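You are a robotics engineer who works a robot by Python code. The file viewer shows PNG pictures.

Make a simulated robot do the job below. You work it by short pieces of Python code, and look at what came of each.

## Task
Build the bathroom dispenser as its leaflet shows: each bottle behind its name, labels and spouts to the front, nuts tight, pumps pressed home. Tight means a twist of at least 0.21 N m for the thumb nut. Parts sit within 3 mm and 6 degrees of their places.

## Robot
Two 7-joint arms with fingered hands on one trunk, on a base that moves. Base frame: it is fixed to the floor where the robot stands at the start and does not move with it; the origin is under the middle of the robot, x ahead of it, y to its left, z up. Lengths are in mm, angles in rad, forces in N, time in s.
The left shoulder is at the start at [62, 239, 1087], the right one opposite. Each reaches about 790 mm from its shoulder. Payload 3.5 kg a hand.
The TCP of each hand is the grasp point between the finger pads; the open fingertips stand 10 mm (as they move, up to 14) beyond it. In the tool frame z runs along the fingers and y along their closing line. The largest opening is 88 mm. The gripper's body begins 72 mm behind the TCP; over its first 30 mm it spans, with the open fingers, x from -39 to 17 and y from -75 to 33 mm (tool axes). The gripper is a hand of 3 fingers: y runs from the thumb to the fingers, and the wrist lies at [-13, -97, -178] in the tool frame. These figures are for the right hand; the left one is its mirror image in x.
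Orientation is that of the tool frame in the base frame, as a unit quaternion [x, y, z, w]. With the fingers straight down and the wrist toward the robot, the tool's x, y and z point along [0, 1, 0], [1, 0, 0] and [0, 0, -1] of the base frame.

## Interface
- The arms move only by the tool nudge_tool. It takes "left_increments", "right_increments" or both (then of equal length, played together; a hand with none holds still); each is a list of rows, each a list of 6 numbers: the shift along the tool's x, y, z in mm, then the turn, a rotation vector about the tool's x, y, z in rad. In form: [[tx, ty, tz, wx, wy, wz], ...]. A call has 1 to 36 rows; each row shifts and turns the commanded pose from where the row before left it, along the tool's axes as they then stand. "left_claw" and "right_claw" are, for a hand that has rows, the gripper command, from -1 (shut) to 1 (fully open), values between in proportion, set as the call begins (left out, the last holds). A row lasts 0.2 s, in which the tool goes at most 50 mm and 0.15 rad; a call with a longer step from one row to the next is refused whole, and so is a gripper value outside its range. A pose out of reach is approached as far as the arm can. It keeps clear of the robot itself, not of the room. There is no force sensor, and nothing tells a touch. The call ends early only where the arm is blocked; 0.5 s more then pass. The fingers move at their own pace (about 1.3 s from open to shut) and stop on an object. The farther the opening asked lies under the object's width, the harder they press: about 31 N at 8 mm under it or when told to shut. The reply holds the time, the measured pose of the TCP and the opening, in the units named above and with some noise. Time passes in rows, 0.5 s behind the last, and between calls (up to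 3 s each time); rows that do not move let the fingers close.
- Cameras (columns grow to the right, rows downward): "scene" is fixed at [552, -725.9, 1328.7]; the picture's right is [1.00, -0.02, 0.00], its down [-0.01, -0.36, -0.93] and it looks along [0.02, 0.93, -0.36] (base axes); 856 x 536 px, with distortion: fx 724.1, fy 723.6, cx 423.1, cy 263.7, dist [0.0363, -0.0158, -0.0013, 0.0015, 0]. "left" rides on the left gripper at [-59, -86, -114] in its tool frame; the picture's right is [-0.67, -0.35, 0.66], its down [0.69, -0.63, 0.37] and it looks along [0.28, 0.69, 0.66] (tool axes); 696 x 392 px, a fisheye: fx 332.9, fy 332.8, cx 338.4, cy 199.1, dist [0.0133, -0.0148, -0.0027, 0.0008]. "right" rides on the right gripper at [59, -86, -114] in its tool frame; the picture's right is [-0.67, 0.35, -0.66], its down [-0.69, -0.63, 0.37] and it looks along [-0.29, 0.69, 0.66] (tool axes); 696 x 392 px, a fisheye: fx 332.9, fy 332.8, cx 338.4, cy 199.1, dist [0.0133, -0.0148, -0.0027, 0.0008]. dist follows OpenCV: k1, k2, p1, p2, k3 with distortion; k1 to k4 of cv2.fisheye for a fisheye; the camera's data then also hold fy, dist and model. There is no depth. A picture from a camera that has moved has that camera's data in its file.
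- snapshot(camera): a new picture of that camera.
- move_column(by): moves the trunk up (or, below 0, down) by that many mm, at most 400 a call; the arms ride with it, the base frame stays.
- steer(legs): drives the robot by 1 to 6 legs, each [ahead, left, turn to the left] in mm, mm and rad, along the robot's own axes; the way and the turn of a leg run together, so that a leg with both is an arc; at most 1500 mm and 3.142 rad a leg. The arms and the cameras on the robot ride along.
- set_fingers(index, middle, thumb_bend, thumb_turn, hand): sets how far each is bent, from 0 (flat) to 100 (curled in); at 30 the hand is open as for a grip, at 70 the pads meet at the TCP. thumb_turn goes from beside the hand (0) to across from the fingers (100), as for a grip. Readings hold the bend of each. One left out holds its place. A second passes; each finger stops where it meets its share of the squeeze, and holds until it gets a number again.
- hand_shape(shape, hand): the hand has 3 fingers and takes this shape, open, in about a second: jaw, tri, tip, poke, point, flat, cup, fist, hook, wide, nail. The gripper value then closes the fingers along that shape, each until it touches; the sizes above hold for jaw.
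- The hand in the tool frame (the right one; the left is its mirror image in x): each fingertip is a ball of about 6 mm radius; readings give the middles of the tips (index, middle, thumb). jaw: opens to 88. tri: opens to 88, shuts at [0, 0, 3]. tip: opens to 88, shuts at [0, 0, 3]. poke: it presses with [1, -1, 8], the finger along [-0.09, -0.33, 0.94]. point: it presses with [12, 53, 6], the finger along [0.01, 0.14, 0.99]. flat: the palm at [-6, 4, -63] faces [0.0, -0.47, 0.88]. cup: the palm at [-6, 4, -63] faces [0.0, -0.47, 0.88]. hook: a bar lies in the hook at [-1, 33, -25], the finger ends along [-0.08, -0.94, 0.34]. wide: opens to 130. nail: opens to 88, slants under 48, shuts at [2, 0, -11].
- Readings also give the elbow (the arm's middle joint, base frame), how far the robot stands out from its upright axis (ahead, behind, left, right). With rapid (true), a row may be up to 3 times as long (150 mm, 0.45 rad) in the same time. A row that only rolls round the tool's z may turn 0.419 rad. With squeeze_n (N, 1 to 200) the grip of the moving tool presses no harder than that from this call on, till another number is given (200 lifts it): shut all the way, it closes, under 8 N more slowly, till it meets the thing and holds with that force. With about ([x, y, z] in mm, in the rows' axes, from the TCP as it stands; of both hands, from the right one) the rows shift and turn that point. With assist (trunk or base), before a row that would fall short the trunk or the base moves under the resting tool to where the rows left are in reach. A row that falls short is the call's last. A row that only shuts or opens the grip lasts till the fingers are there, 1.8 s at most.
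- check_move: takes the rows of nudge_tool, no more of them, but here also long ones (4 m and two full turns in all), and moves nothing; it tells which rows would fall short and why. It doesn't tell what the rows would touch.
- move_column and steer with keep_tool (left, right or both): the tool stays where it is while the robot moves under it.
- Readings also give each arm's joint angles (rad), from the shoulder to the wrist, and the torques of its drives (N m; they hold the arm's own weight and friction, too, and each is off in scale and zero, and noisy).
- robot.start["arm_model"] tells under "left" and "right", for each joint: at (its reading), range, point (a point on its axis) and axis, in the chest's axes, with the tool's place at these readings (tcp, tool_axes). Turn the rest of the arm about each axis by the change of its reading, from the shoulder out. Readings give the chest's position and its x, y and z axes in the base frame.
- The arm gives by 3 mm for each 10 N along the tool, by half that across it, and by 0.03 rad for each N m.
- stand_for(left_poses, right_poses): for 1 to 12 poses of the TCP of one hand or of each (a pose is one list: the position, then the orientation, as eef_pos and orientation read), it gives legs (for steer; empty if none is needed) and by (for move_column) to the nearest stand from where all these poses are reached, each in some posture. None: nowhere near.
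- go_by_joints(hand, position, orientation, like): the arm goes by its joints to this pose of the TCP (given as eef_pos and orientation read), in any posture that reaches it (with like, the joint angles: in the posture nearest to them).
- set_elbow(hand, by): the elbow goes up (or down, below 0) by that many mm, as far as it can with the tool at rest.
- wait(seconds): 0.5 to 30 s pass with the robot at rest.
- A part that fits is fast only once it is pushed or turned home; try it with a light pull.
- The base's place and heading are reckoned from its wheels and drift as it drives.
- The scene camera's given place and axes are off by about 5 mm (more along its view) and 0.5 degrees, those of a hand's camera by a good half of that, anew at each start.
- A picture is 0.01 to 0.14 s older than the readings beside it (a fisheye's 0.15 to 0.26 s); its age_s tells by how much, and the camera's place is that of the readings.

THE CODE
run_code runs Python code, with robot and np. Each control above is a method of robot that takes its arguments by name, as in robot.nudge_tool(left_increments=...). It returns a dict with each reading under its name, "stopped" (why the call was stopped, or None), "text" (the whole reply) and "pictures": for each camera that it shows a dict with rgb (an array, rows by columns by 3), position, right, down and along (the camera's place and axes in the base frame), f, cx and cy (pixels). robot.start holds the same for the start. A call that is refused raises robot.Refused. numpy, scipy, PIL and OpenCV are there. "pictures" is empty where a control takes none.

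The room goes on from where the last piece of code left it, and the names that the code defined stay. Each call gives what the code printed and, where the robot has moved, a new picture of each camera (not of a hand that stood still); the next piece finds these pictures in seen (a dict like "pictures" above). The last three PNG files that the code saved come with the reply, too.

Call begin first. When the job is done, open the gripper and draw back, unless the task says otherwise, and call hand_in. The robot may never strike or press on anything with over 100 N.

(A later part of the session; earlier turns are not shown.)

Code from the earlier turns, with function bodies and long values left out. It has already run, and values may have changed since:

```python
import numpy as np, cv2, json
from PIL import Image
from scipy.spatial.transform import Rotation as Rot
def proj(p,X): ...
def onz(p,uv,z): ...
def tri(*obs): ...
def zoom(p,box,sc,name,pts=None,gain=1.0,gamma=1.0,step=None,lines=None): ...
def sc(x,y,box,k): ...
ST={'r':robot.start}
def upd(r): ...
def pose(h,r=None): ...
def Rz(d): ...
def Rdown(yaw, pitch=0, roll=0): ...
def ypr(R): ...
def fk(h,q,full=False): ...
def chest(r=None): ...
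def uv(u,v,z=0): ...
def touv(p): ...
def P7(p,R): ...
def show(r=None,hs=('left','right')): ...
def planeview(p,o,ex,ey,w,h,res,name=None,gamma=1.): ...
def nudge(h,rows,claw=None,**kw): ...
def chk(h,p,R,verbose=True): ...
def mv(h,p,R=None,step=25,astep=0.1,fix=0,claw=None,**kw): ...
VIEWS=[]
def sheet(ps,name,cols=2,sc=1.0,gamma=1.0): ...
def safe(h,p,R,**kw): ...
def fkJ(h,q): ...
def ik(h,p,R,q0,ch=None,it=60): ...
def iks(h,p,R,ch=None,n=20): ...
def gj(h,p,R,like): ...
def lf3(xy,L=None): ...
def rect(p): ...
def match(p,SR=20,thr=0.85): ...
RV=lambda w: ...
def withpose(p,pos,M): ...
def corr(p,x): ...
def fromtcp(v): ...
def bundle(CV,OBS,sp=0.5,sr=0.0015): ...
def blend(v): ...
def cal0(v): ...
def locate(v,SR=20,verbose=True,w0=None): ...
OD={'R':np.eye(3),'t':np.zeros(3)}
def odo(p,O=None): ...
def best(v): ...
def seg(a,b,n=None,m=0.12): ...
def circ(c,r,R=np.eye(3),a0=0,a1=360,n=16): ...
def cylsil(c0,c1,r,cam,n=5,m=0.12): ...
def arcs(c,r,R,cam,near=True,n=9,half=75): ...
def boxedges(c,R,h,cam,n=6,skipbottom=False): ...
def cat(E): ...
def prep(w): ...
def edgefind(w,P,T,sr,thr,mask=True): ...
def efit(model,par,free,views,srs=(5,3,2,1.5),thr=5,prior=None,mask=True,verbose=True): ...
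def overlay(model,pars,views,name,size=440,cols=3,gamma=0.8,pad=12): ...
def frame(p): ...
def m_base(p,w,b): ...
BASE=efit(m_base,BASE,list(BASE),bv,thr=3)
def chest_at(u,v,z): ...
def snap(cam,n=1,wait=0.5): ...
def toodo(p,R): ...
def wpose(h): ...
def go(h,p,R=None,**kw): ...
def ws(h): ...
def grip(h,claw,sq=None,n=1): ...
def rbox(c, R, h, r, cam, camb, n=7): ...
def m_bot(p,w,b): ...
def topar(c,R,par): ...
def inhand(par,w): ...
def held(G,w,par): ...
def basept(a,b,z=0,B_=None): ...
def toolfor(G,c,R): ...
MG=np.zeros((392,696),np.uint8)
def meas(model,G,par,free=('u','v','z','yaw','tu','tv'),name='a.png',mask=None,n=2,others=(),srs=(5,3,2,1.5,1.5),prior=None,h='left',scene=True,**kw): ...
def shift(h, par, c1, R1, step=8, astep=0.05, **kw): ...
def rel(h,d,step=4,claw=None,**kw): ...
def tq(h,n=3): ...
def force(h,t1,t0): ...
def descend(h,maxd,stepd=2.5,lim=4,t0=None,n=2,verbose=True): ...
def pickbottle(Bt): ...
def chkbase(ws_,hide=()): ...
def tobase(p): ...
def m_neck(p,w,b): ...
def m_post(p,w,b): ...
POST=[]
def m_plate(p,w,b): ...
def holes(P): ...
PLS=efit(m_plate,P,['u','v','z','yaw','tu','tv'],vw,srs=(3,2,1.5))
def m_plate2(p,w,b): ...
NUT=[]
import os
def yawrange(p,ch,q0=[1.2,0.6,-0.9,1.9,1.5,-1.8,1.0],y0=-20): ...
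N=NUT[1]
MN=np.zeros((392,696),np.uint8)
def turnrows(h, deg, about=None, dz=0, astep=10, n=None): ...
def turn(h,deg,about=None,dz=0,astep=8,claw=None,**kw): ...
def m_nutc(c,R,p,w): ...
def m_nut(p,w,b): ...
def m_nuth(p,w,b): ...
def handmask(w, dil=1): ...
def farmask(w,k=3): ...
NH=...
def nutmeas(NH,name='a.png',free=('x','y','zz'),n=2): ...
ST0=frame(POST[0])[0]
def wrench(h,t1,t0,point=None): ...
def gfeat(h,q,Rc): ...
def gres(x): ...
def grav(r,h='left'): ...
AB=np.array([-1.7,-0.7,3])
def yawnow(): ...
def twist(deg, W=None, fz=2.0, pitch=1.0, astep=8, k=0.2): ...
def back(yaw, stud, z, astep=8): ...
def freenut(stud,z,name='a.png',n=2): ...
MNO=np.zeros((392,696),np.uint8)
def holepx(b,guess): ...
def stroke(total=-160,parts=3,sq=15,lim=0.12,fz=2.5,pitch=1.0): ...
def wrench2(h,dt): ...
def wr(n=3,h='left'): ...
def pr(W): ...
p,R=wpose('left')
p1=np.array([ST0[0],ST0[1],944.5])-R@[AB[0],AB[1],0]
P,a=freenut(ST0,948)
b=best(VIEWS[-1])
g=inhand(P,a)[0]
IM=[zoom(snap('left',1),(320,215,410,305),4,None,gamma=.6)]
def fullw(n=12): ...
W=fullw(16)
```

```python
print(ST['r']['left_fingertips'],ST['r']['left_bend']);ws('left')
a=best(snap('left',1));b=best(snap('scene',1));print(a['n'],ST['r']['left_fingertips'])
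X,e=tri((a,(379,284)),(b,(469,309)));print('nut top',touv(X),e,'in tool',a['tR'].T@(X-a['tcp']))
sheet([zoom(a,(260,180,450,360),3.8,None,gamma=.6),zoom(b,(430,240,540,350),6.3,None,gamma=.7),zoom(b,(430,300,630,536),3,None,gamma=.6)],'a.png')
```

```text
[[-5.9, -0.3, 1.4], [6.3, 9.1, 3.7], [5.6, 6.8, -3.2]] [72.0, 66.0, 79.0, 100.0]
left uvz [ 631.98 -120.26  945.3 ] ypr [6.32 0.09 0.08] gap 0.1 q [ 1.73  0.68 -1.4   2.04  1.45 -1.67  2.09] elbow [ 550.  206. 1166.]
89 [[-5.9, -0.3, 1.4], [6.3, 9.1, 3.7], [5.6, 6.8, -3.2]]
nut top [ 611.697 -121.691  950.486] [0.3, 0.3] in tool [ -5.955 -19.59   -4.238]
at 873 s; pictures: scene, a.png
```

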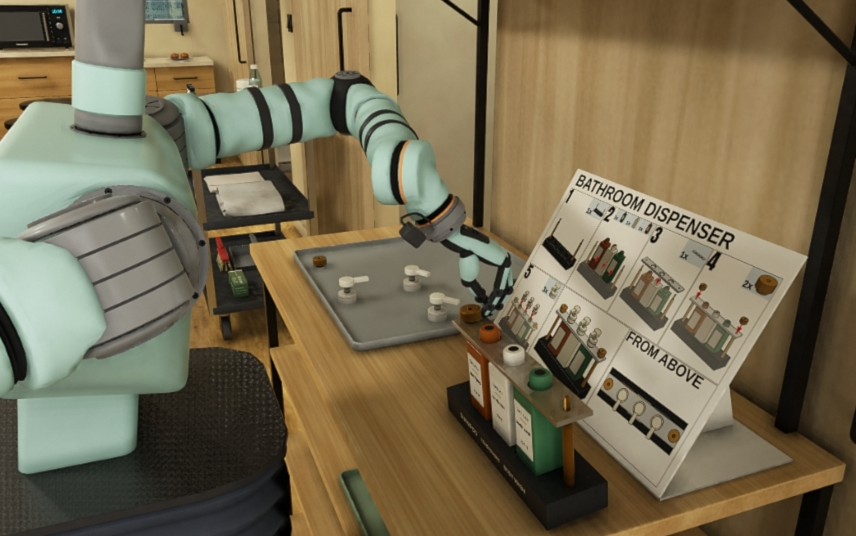

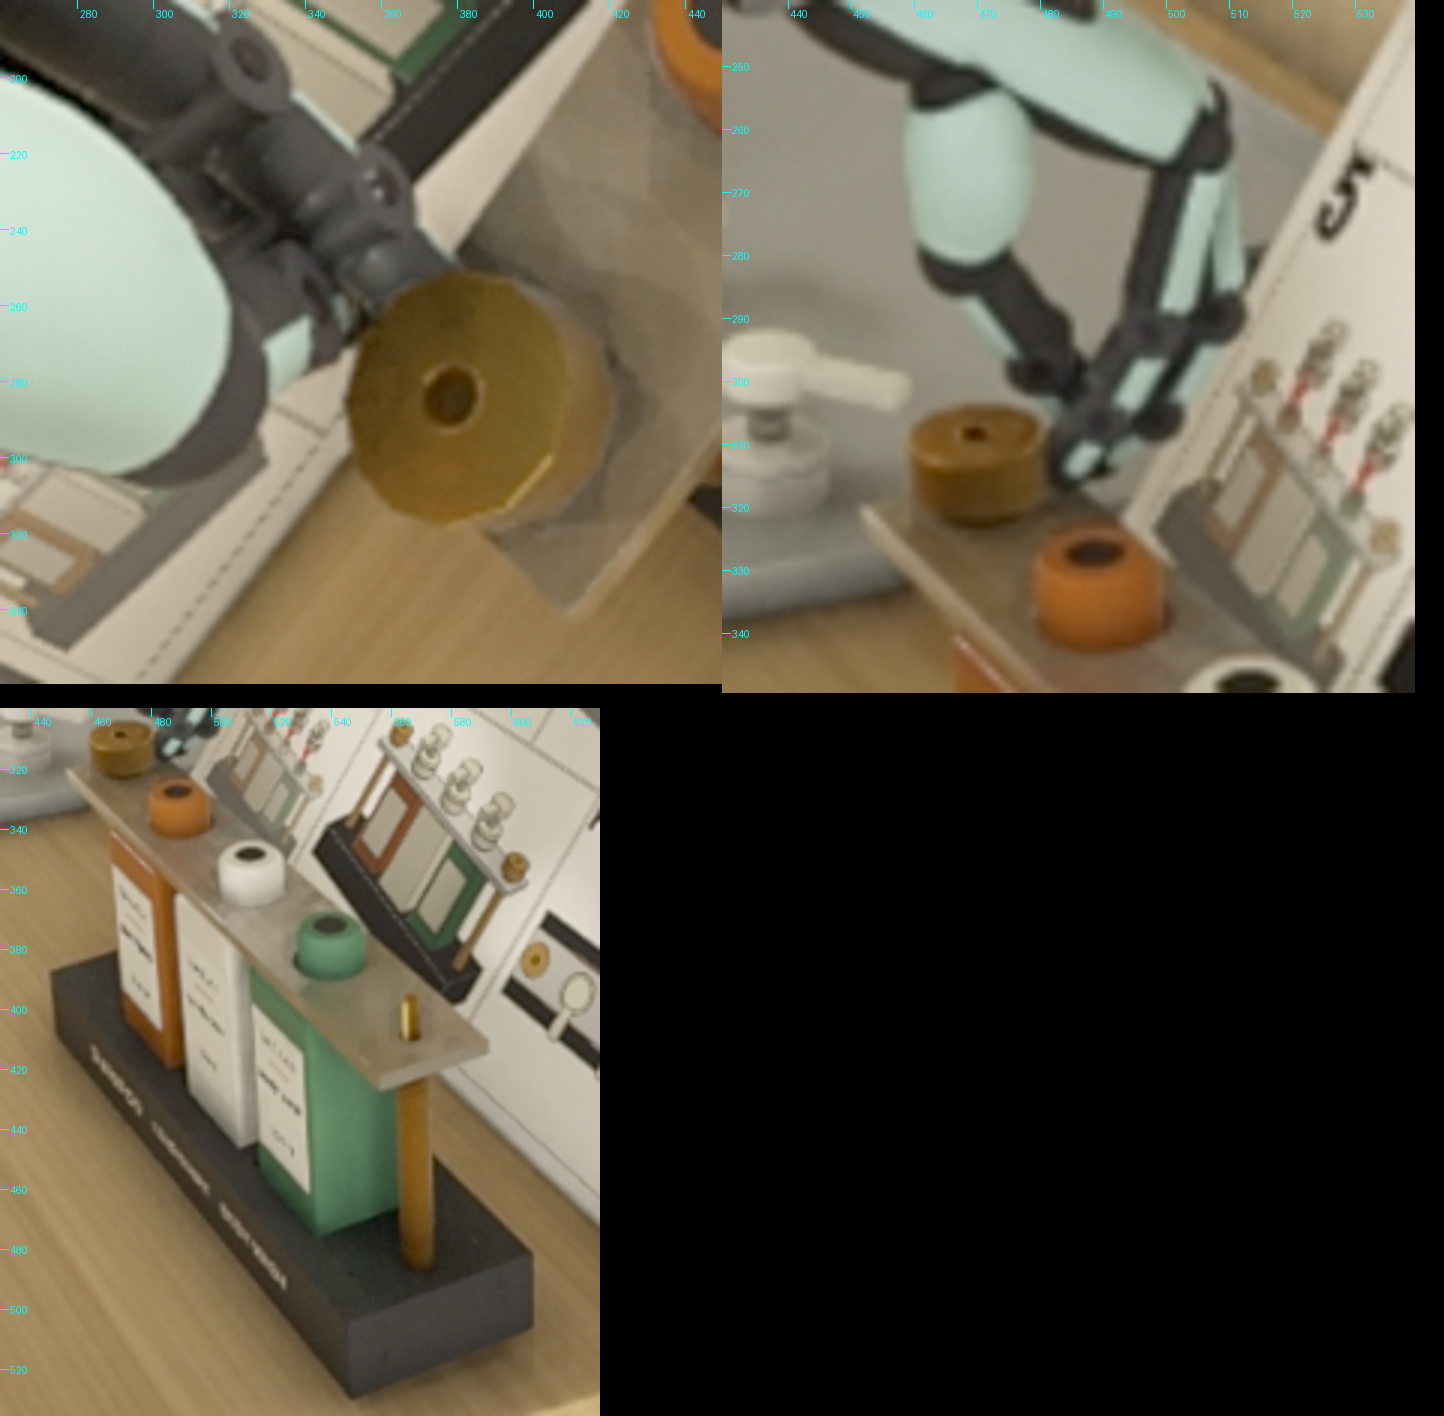

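```python
for i in range(6):
    rel('left',uv(4,0,0),step=0.7);W=wr(2);pr(W)
    if np.abs(W[:2]).max()<1 or np.abs(W[:3]).max()>14: break
a=best(snap('left',1));b=best(snap('scene',1));print(ST['r']['left_fingertips'])
sheet([zoom(a,(260,180,450,360),3.4,None,gamma=.6),zoom(b,(430,280,630,536),2.6,None,gamma=.6)],'a.png')
```

```text
yaw 6.3 [ 635.9 -120.3  945.5] F [ 8.4 -5.   1.4] M [ 0.005 -0.003  0.082] t7 -0.255 gap 0.1
yaw 6.3 [ 638.4 -119.6  945.2] F [ 8.5 -5.   0.5] M [0.002 0.001 0.092] t7 -0.255 gap 0.1
yaw 6.3 [ 642.3 -118.4  945.4] F [ 8.4 -4.9 -1.5] M [ 0.011 -0.006  0.081] t7 -0.224 gap 0.1
yaw 6.3 [ 645.9 -118.3  943.2] F [ 7.  -4.9 -2. ] M [ 0.02  -0.013  0.074] t7 -0.209 gap 0.1
yaw 6.3 [ 649.2 -118.6  944.2] F [ 4.5 -3.3 -1.3] M [ 0.022 -0.014  0.056] t7 -0.139 gap 0.1
yaw 6.2 [ 652.3 -117.7  945.3] F [ 2.8 -1.5 -1.1] M [ 0.002 -0.005  0.029] t7 -0.068 gap 0.1
[[-4.8, -6.0, -1.2], [6.1, 8.9, 4.6], [5.8, 8.3, -2.9]]
at 889 s; pictures: scene, left, a.png
```

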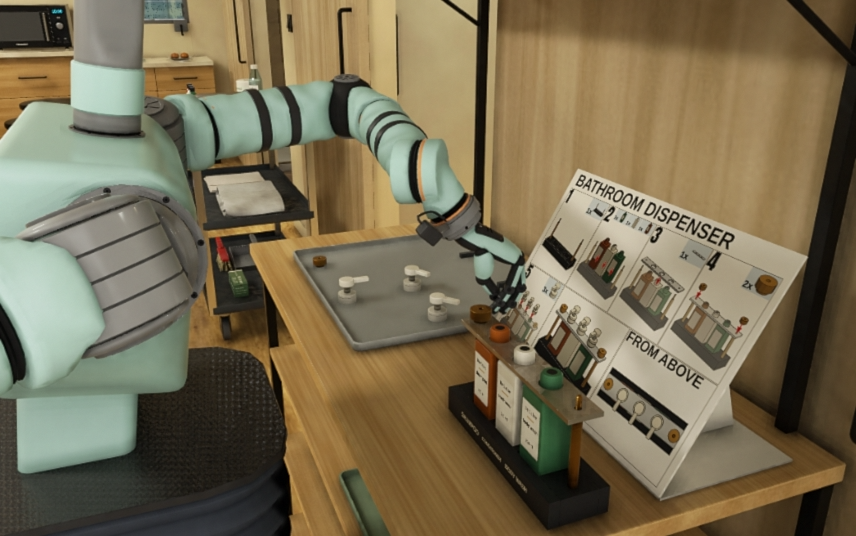

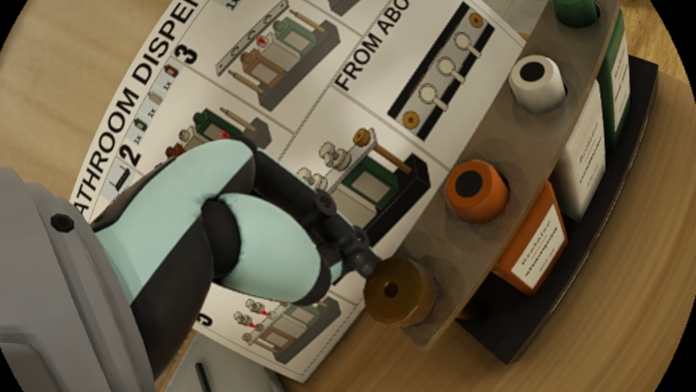

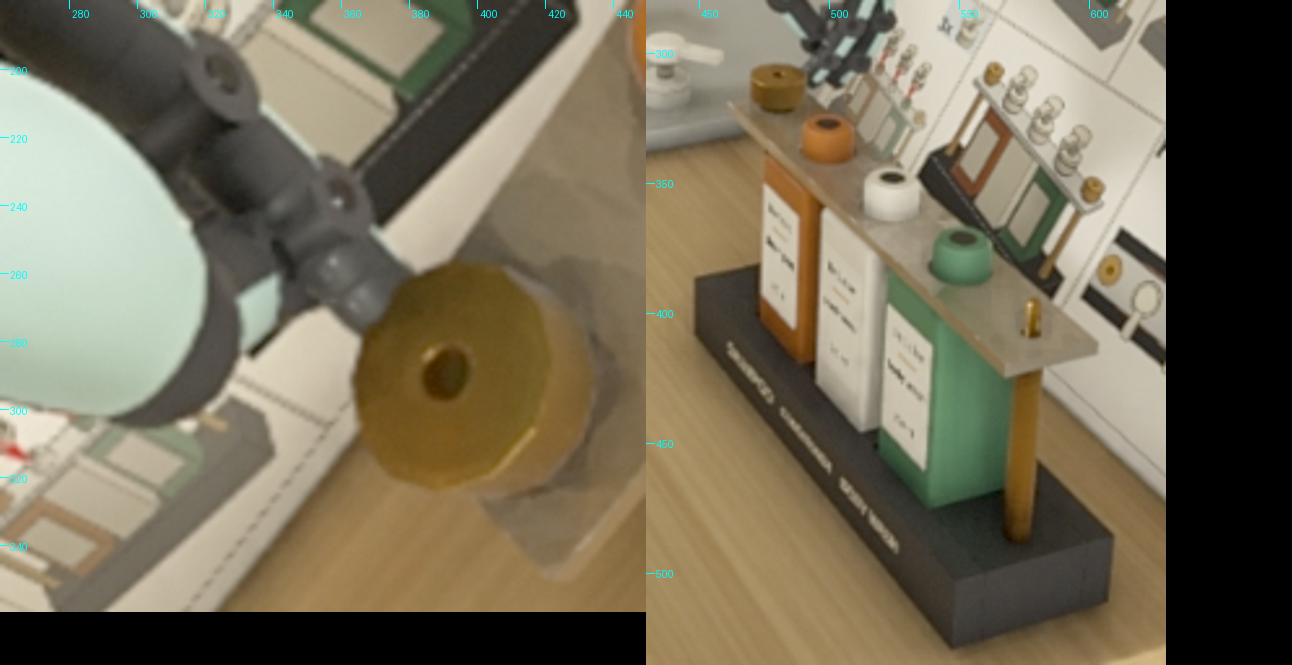

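```python
rel('left',uv(7,-1,0),step=1);pr(wr(2));rel('left',[0,0,40],step=5);pr(wr(2));grip('left',1,200,n=3)
NV=[]
for p,R in[(uv(620,-110,985),Rdown(15)),(uv(620,-230,985),Rdown(20)),(uv(590,-150,985),Rdown(20,20))]:
    if go('left',p,R): NV.append(best(snap('left',2)))
NV.append(best(snap('scene',3)))
B2=chkbase(NV,(1,0,-1));print('was',BASE['u'],BASE['v'],BASE['yaw'])
Q=efit(m_plate2,PLS,['u','v','z','yaw','tu','tv'],NV,srs=(2,1.5,1.5))
P=efit(m_nut,dict(N,u=628,v=-121.5,z=948,tu=0,tv=0),['u','v','z'],NV,srs=(3,2,1.5),thr=3)
P1=efit(m_post,dict(POST[1]),['u','v','z'],NV,srs=(3,2,1.5))
sheet(NV[:3],'a.png');overlay(m_nut,P,[NV[0],NV[2],NV[3]],'b.png',size=480,pad=15)
```

```text
yaw 6.2 [ 658.9 -118.7  945. ] F [-0.  -0.1  0.1] M [ 0.022 -0.01   0.039] t7 -0.023 gap 0.1
yaw 6.2 [ 658.7 -118.1  985.2] F [ 0.1 -0.   0.2] M [0.012 0.011 0.002] t7 0.002 gap 0.1
gap 82.1 bend [32.0, 30.0, 34.0, 97.0] tips [[-8.5, 46.8, 3.3], [6.9, 50.1, 4.1], [0.3, -50.5, 1.3]]
n [74, 68, 86, 119] med px 0.21 u=630.28(0.04) v=-230.85(0.04) yaw=21.70(0.02)
was 631.045795466243 -231.25409165541566 21.383958824501246
n [78, 72, 82, 90] med px 0.33 u=630.66(0.07) v=-231.30(0.10) z=930.44(0.11) yaw=21.13(0.05) tu=1.85(0.12) tv=0.40(0.07)
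n [36, 36, 26, 26] med px 0.27 u=627.38(0.11) v=-120.88(0.10) z=948.02(0.13)
n [11, 17, 25, 34] med px 0.22 u=633.80(0.08) v=-340.78(0.06) z=944.61(0.24)
at 908 s; pictures: scene, left, a.png, b.png
```

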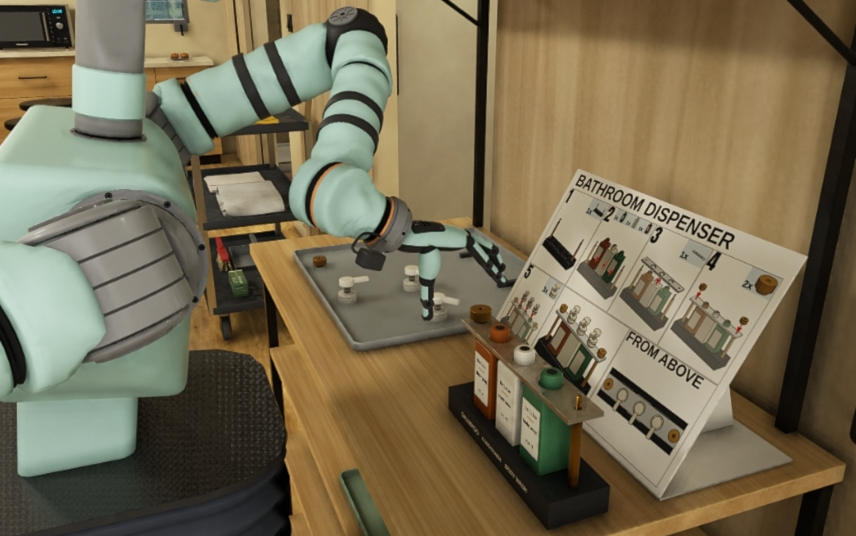

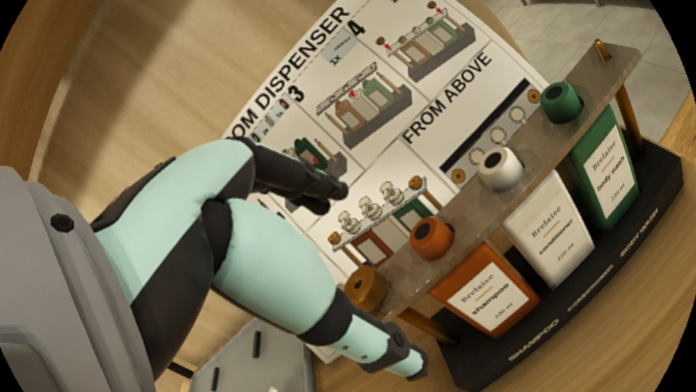

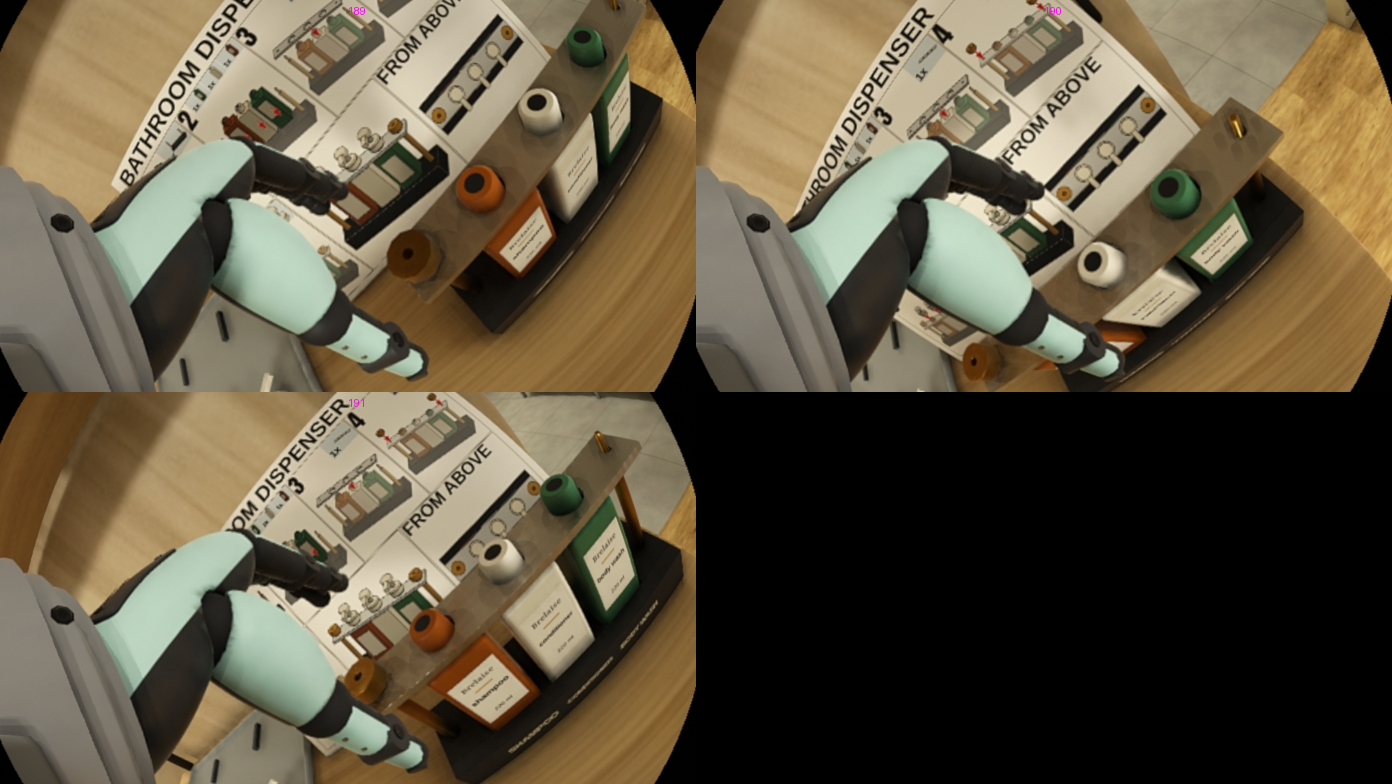

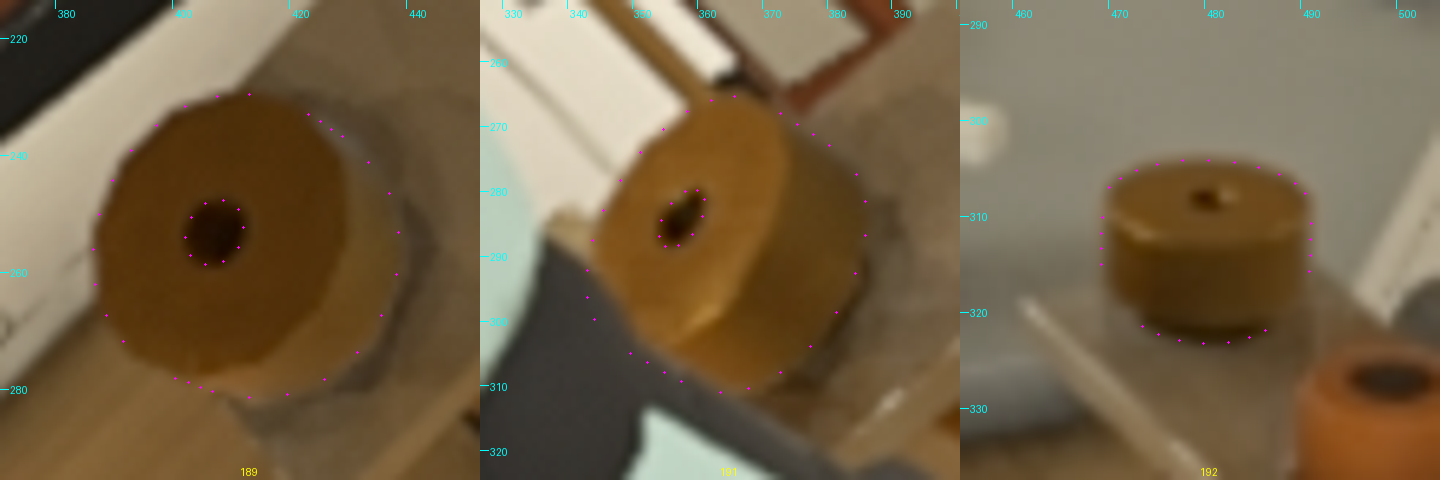

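```python
BASE.update(B2);ST0=frame(P)[0].copy();ST0[2]=944.5;ST1=frame(P1)[0]
def m_poly(p,w,b):
    c,R=frame(p);cb,Rb=frame(b);cam=Rb.T@(w['position']-cb);E=[];rc=p['r']/np.cos(np.pi/12)
    for k in range(12):
        a0,a1=np.radians([30*k,30*k+30]);A=c+rc*(R@[np.cos(a0),np.sin(a0),0]);B=c+rc*(R@[np.cos(a1),np.sin(a1),0])
        E.append(seg(A,B,5,.1));nrm=np.array([np.cos(a0+np.pi/12),np.sin(a0+np.pi/12),0])
        if cam@nrm>p['r']+5: E.append(seg(A-R[:,2]*p['h'],B-R[:,2]*p['h'],5,.1))
    return E+[circ(c,p['rh'],R,n=8)]
def phase(v,c=None,ret=False):
    w=dict(best(v));w['mask']=MN if v['read']['left_finger_gap']<30 else MNO
    t=touv(c);P0=dict(u=t[0],v=t[1],z=t[2],yaw=0,r=13.6,h=11.6,rh=3.1,ch=0.4)
    P0=efit(m_nut,dict(N,**P0),['u','v'],[w],srs=(6,4,2.5),thr=3,verbose=False);P0['r']=13.4;sc_=[]
    g=prep(w);Gm=np.sqrt(sum(cv2.Sobel(g[...,k],cv2.CV_64F,1,0)**2+cv2.Sobel(g[...,k],cv2.CV_64F,0,1)**2 for k in range(3)));res=[]
    for y in range(0,30,5):
        Q=efit(m_poly,dict(P0,yaw=y),['u','v','yaw','r','h'],[w],srs=(2,1.5),thr=2.5,verbose=False,prior=dict(r=.3,h=.5))
        Pp,T=cat(m_poly(Q,w,Q));q,nn,ok=edgefind(w,Pp,T,1.5,2.5);e=((proj(w,Pp)-q)*nn).sum(1)[ok];res.append((np.mean(np.minimum(e**2,0.25)),Q))
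    e,Q=min(res,key=lambda x:x[0]);return (Q['yaw']%30,np.sqrt(e),Q,w)
c=ST0.copy();c[2]=948.1;ims=[]
for i in [168,170,171,172,173,174,175,176,178,179,180,181,182,183,184,189]:
    v=VIEWS[i];ph,e,Q,w=phase(v,c if i>185 else c+uv(1,-.5,0));print(i,'hand yaw %.1f'%ypr(w['tR'])[0],'phase %.1f'%ph,'err %.2f'%e,'r %.2f'%Q['r'])
    if i in(168,170,172,176,184,189): overlay(m_poly,Q,[w],'t.png',size=440,cols=1,pad=6,gamma=.6);ims.append(Image.open('t.png').copy())
os.remove('t.png');sheet(ims,'a.png',cols=3)
```

```text
168 hand yaw 40.4 phase 27.6 err 0.30 r 13.41
170 hand yaw -39.4 phase 12.8 err 0.30 r 13.48
171 hand yaw -51.6 phase 4.9 err 0.30 r 13.37
172 hand yaw -63.5 phase 25.3 err 0.28 r 13.31
173 hand yaw -75.9 phase 17.9 err 0.32 r 13.34
174 hand yaw -87.7 phase 17.7 err 0.33 r 13.47
175 hand yaw -99.5 phase 19.1 err 0.32 r 13.34
176 hand yaw 29.8 phase 18.0 err 0.26 r 13.42
178 hand yaw 30.1 phase 15.1 err 0.27 r 13.41
179 hand yaw 25.9 phase 20.0 err 0.29 r 13.47
180 hand yaw 22.6 phase 13.4 err 0.26 r 13.37
181 hand yaw 18.3 phase 15.4 err 0.27 r 13.36
182 hand yaw 14.3 phase 13.1 err 0.29 r 13.44
183 hand yaw 10.7 phase 4.3 err 0.28 r 13.44
184 hand yaw 6.5 phase 0.5 err 0.32 r 13.37
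189 hand yaw 14.9 phase 1.7 err 0.20 r 13.36
at 908 s; pictures: a.png
```

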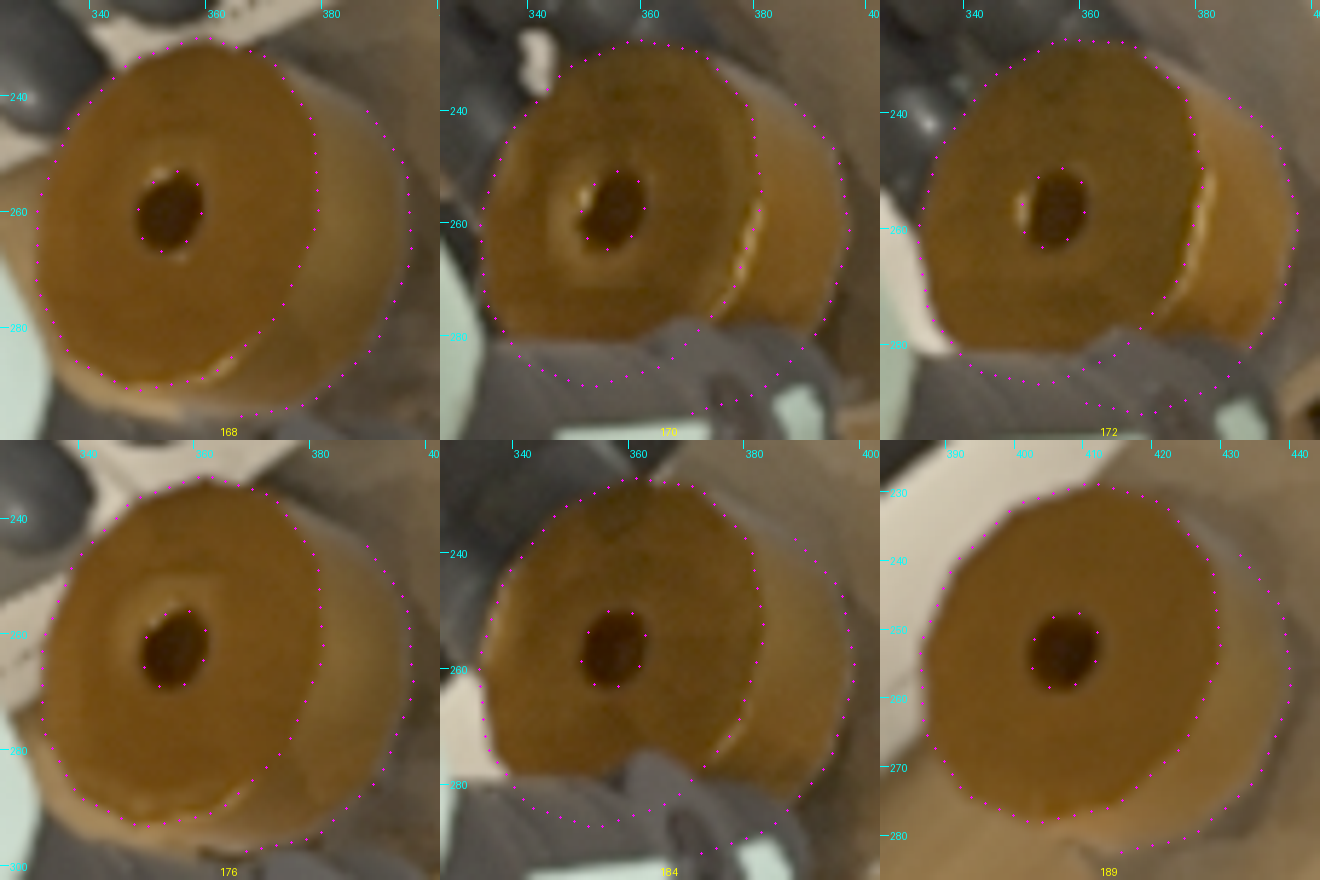

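```python
w=best(VIEWS[134]);w2=best(VIEWS[175])
print('side table leg',touv(onz(w,(385,113),0)),'sofa foot',touv(onz(w,(300,140),0)),touv(onz(w2,(345,105),0)),'lamp',touv(onz(w2,(285,150),0)))
ws('right');print(ST['r']['stands out'])
go('left',uv(600,100,1010),Rdown(20),step=30)
p,R=toodo(uv(570,400,1000),Rdown(20))
q,e,m,el=ik('left',p,R,[0.0,1.3,0.3,1.9,1.6,-1.4,0.8]);print(q,e,m,touv(el))
go('left',uv(570,300,1030),Rdown(20),step=30);gj('left',p,R,q)
grip('left',0.1,n=3)
N1=dict(N,u=NUT[0]['u'],v=NUT[0]['v'],z=819.8,tu=0,tv=0)
go('left',uv(N1['u'],N1['v'],850),Rdown(30),step=20);ws('left')
vw=[best(snap('left',2)),best(snap('scene',2))]
P=efit(m_nut,N1,['u','v','z'],vw,prior=dict(z=.5));overlay(m_nut,P,vw,'a.png',size=500,cols=2,pad=30)
```

```text
side table leg [-446.109 -812.984    0.   ] sofa foot [ -522.093 -1473.213     0.   ] [  -65.549 -1521.371     0.   ] lamp [  273.221 -1912.29      0.   ]
right uvz [ 336.58 -588.89  810.  ] ypr [ 9.49 -0.09 -0.07] gap 87.6 q [-1.12  0.71  0.67  2.33  1.3  -0.75  0.19] elbow [ -24. -507. 1082.]
[475.0, 266.0, 296.0, 531.0]
[-0.178  1.307  0.696  1.976  1.841 -1.613  0.669] 9.099386826154683e-14 0.5371490327818216 [ 209.73   438.019 1064.606]
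gap 47.9 bend [48.0, 48.0, 49.0, 100.0] tips [[-7.1, 30.3, 3.7], [7.8, 30.0, 3.4], [0.6, -30.4, 2.5]]
left uvz [549.87 469.59 849.1 ] ypr [30.16  0.37 -0.18] gap 48.2 q [-0.2   0.96  0.55  1.82  1.43 -1.37  0.42] elbow [175. 398. 972.]
n [37, 26] med px 0.38 u=547.38(0.15) v=469.94(0.16) z=820.07(0.27)
at 922 s; pictures: scene, left, a.png
```

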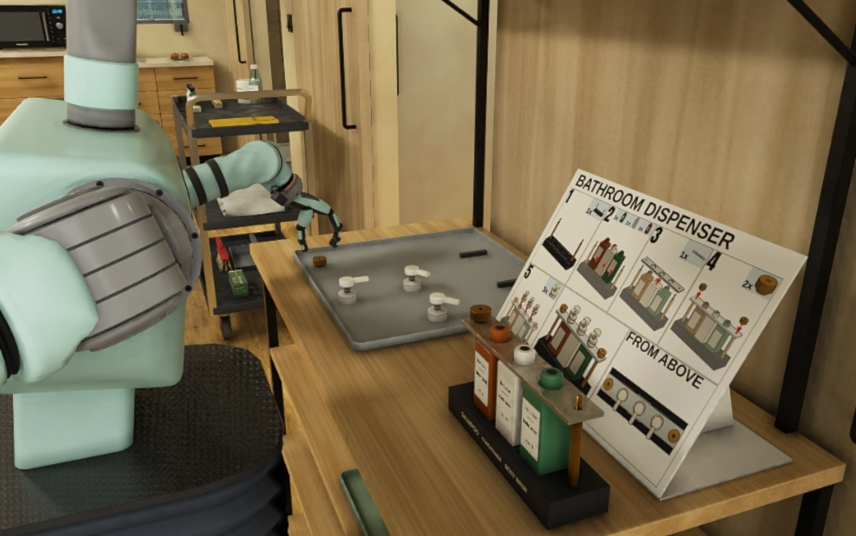

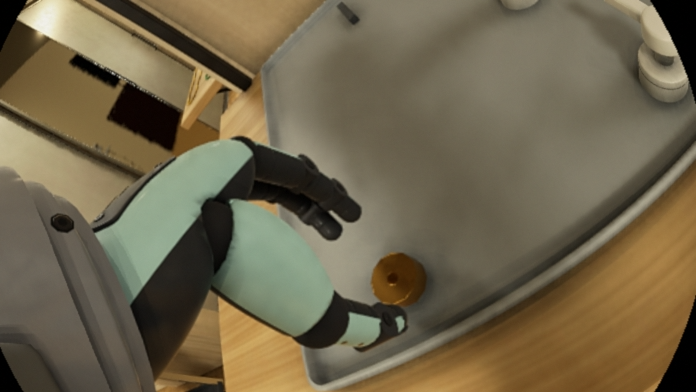

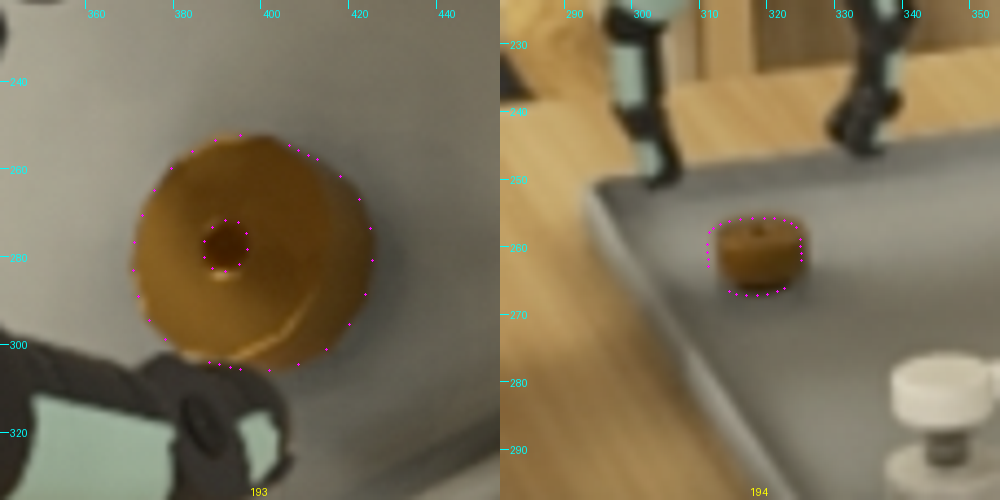

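```python
w=vw[0];print('rim',touv(onz(w,(470,325),815)),touv(onz(w,(400,358),815)))
N1.update(P);grip('left',-0.08,n=3)
t0=wr(2)
go('left',uv(N1['u'],N1['v'],823)-Rdown(30)@[-1.5,0,0],Rdown(30),step=6);pr(wr(2))
w=best(snap('left',2));w['mask']=MG;P=efit(m_nut,N1,['u','v'],[w]);G=inhand(P,w);print(G[0])
nudge('left',[[(G[0][0]+1.5)/3,G[0][1]/3,(G[0][2]+3.0)/3,0,0,0]]*3);pr(wr(2))
grip('left',-1,15);pr(wr(2))
rel('left',[0,0,24],step=6);rel('left',[0,0,60],step=15);pr(wr(2));print(ST['r']['left_fingertips'])
v2=snap('left',2);zoom(v2,(290,190,430,330),5,'a.png',gamma=.7)
```

```text
rim [508.142 443.33  815.   ] [508.266 482.528 815.   ]
gap 40.7 bend [52.0, 52.0, 50.0, 100.0] tips [[-6.9, 26.2, 2.5], [7.3, 25.1, 3.0], [-0.3, -27.2, 2.2]]
yaw 30.2 [547.4 472.3 823.1] F [-0.1 -0.1  0.1] M [ 0.01  -0.     0.027] t7 -0.018 gap 40.8
n [36] med px 0.33 u=548.82(0.06) v=470.02(0.08)
[-2.483  0.969  3.017]
yaw 30.2 [548.1 471.3 817.7] F [ 0.1 -0.1 -0. ] M [ 0.022 -0.01   0.008] t7 0.002 gap 40.8
gap 21.9 bend [61.0, 63.0, 59.0, 100.0] tips [[-6.9, 15.4, 4.0], [7.5, 13.9, 1.6], [0.4, -16.3, 2.2]]
yaw 30.2 [548.1 471.3 817.7] F [0.1 0.2 0.2] M [-0.009 -0.01   0.018] t7 -0.018 gap 19.8
yaw 30.2 [549.3 470.3 902.8] F [-0.2 -0.1 -0.2] M [0.011 0.014 0.012] t7 -0.003 gap 18.9
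[[-7.2, 15.5, 2.9], [7.2, 12.7, 3.5], [0.1, -16.3, 1.6]]
at 937 s; pictures: scene, left, a.png
```

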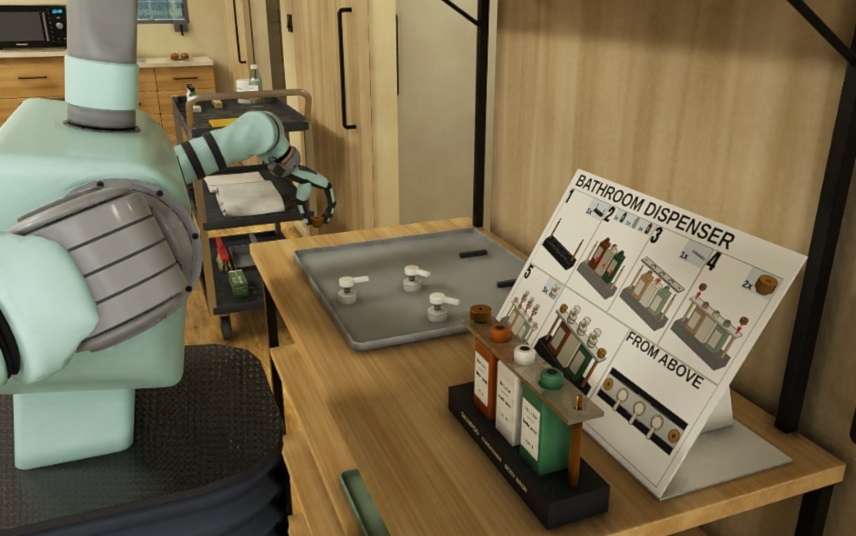

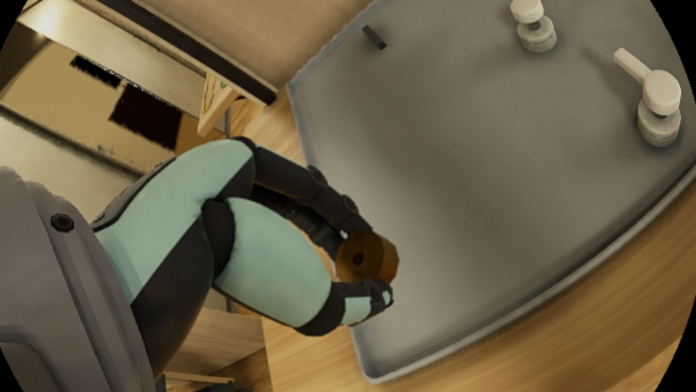

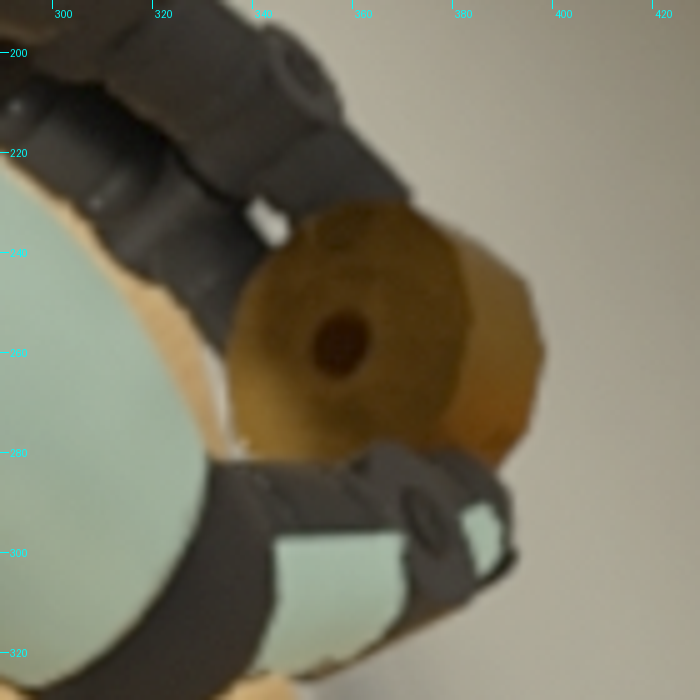

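```python
go('left',uv(580,400,1000),Rdown(20),step=25)
go('left',uv(610,40,1010),Rdown(20),step=25)
r=upd(robot.steer(legs=[[0,-200,0]]));upd(robot.wait(seconds=1.5));show(hs=['left'])
def reloc(poses,h='left'):
    D=[];A=[]
    for p,R in poses:
        if p is not None and not go(h,p,R): continue
        v=snap(h,2);w=locate(v)
        if w is not None: D.append((w['tcp'],v['tcp']));A.append(Rot.from_matrix(w['tR']@v['tR'].T).as_rotvec()[2])
    OD['R']=Rz(np.degrees(np.mean(A)));OD['t']=np.mean([a-OD['R']@b for a,b in D],0);print('OD',np.mean(A),touv(OD['t']))
reloc([(None,None),(uv(620,-230,1000),Rdown(20)),(uv(630,-300,995),Rdown(30)),(uv(633.8,-340,990),Rdown(42))]);ws('left')
```

```text
left xyz [ 627.6   62.2 1007.8] uvz [ 611.  -156.2 1007.8] ypr [19.95  0.28  0.2 ] gap 18.8 q [1.356, 1.065, -0.869, 2.36, 1.775, -2.147, 2.192]
t 946.1 base [264.5, -219.8, 0.361] trunk [-209.0, 246.0] chest [283.7, -211.7, 1130.7] [0.9244, 0.3459, -0.1611]
locate 197 n 93 res 0.040 tcp true-read (uvz) [ 0.8  -3.51  0.43] rot mrad [-0.1  2.3  1.1]
locate 198 n 81 res 0.039 tcp true-read (uvz) [ 0.69 -2.6   1.12] rot mrad [ 0.1  0.2 -1.6]
locate 199 n 66 res 0.049 tcp true-read (uvz) [ 0.95 -2.37  1.27] rot mrad [-1.4  3.9 -2.6]
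locate 200 n 76 res 0.041 tcp true-read (uvz) [-0.16 -2.75  0.99] rot mrad [-0.7  2.1 -0.6]
OD -0.0009320489780143572 [ 0.809 -2.228  0.954]
left uvz [ 635.51 -341.64  991.55] ypr [41.79  0.09 -0.21] gap 18.1 q [ 1.87  0.43 -1.35  1.78  1.96 -2.26  2.88] elbow [ 552.  -73. 1196.]
at 954 s; pictures: scene, right, left
```

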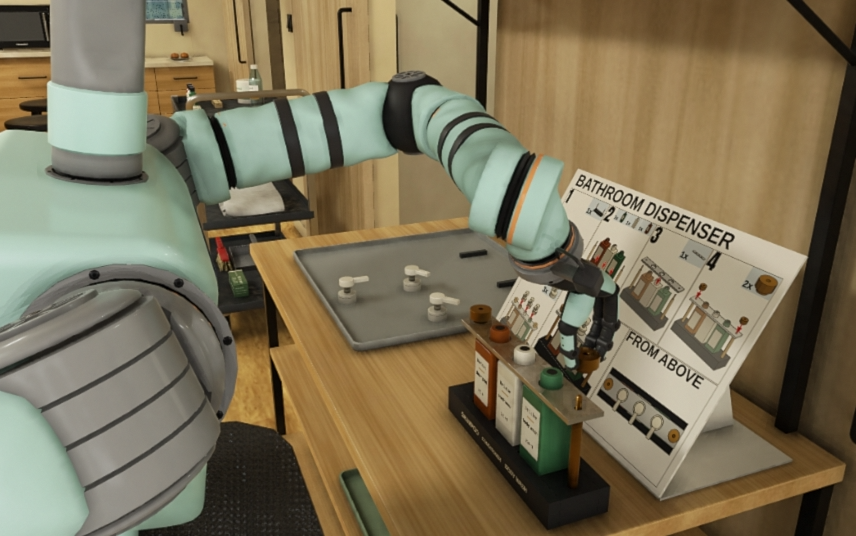

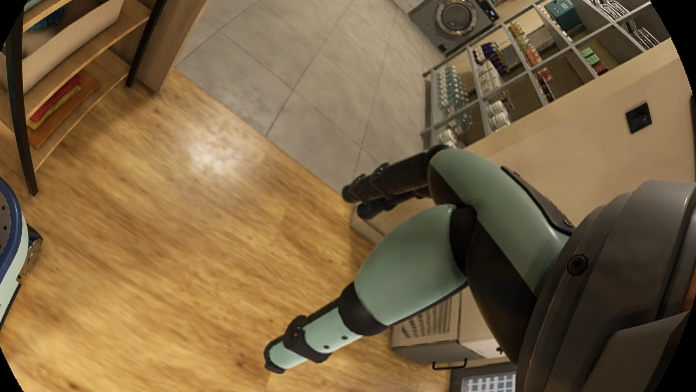

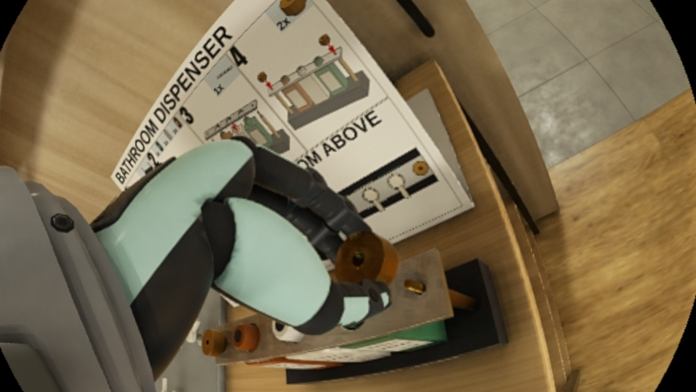

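```python
t=touv(ST1);print(t)
go('left',uv(t[0],t[1]+1.7,968),Rdown(0),step=8)
NH2=dict(NH,x=-2.2,y=-0.9,zz=-3.0,ax=0,ay=0)
Q,top,bot=nutmeas(NH2,free=('x','y','zz','ax','ay'),n=3);A1=(dict(best(VIEWS[-2])),dict(best(VIEWS[-1])))
turn('left',40);Q2,top,bot=nutmeas(Q,name='b.png',free=('x','y','zz','ax','ay'),n=3);ws('left')
```

```text
[ 633.803 -340.776  944.608]
n [26, 14] med px 0.22 x=-2.05(0.14) y=-0.49(0.22) zz=-1.62(0.26) ax=-0.86(0.90) ay=0.56(0.95)
n 0 tcp [ 633.65 -337.77  968.95] top [ 632.5  -339.54  970.57] bottom [ 632.79 -339.4   954.41] axis [-0.017 -0.009  1.   ]
n [26, 11] med px 0.19 x=-1.63(0.17) y=-1.38(0.25) zz=-1.86(0.31) ax=-0.63(0.74) ay=1.20(0.78)
n 83 tcp [ 633.32 -339.03  970.07] top [ 632.59 -341.05  971.92] bottom [ 632.52 -340.54  955.76] axis [ 0.004 -0.031  0.999]
left uvz [ 633.01 -339.45  969.75] ypr [40.04 -0.14  0.57] gap 17.5 q [ 1.81  0.43 -1.36  1.81  1.9  -2.26  2.86] elbow [ 558.  -71. 1171.]
at 964 s; pictures: scene, left, a.png, b.png
```

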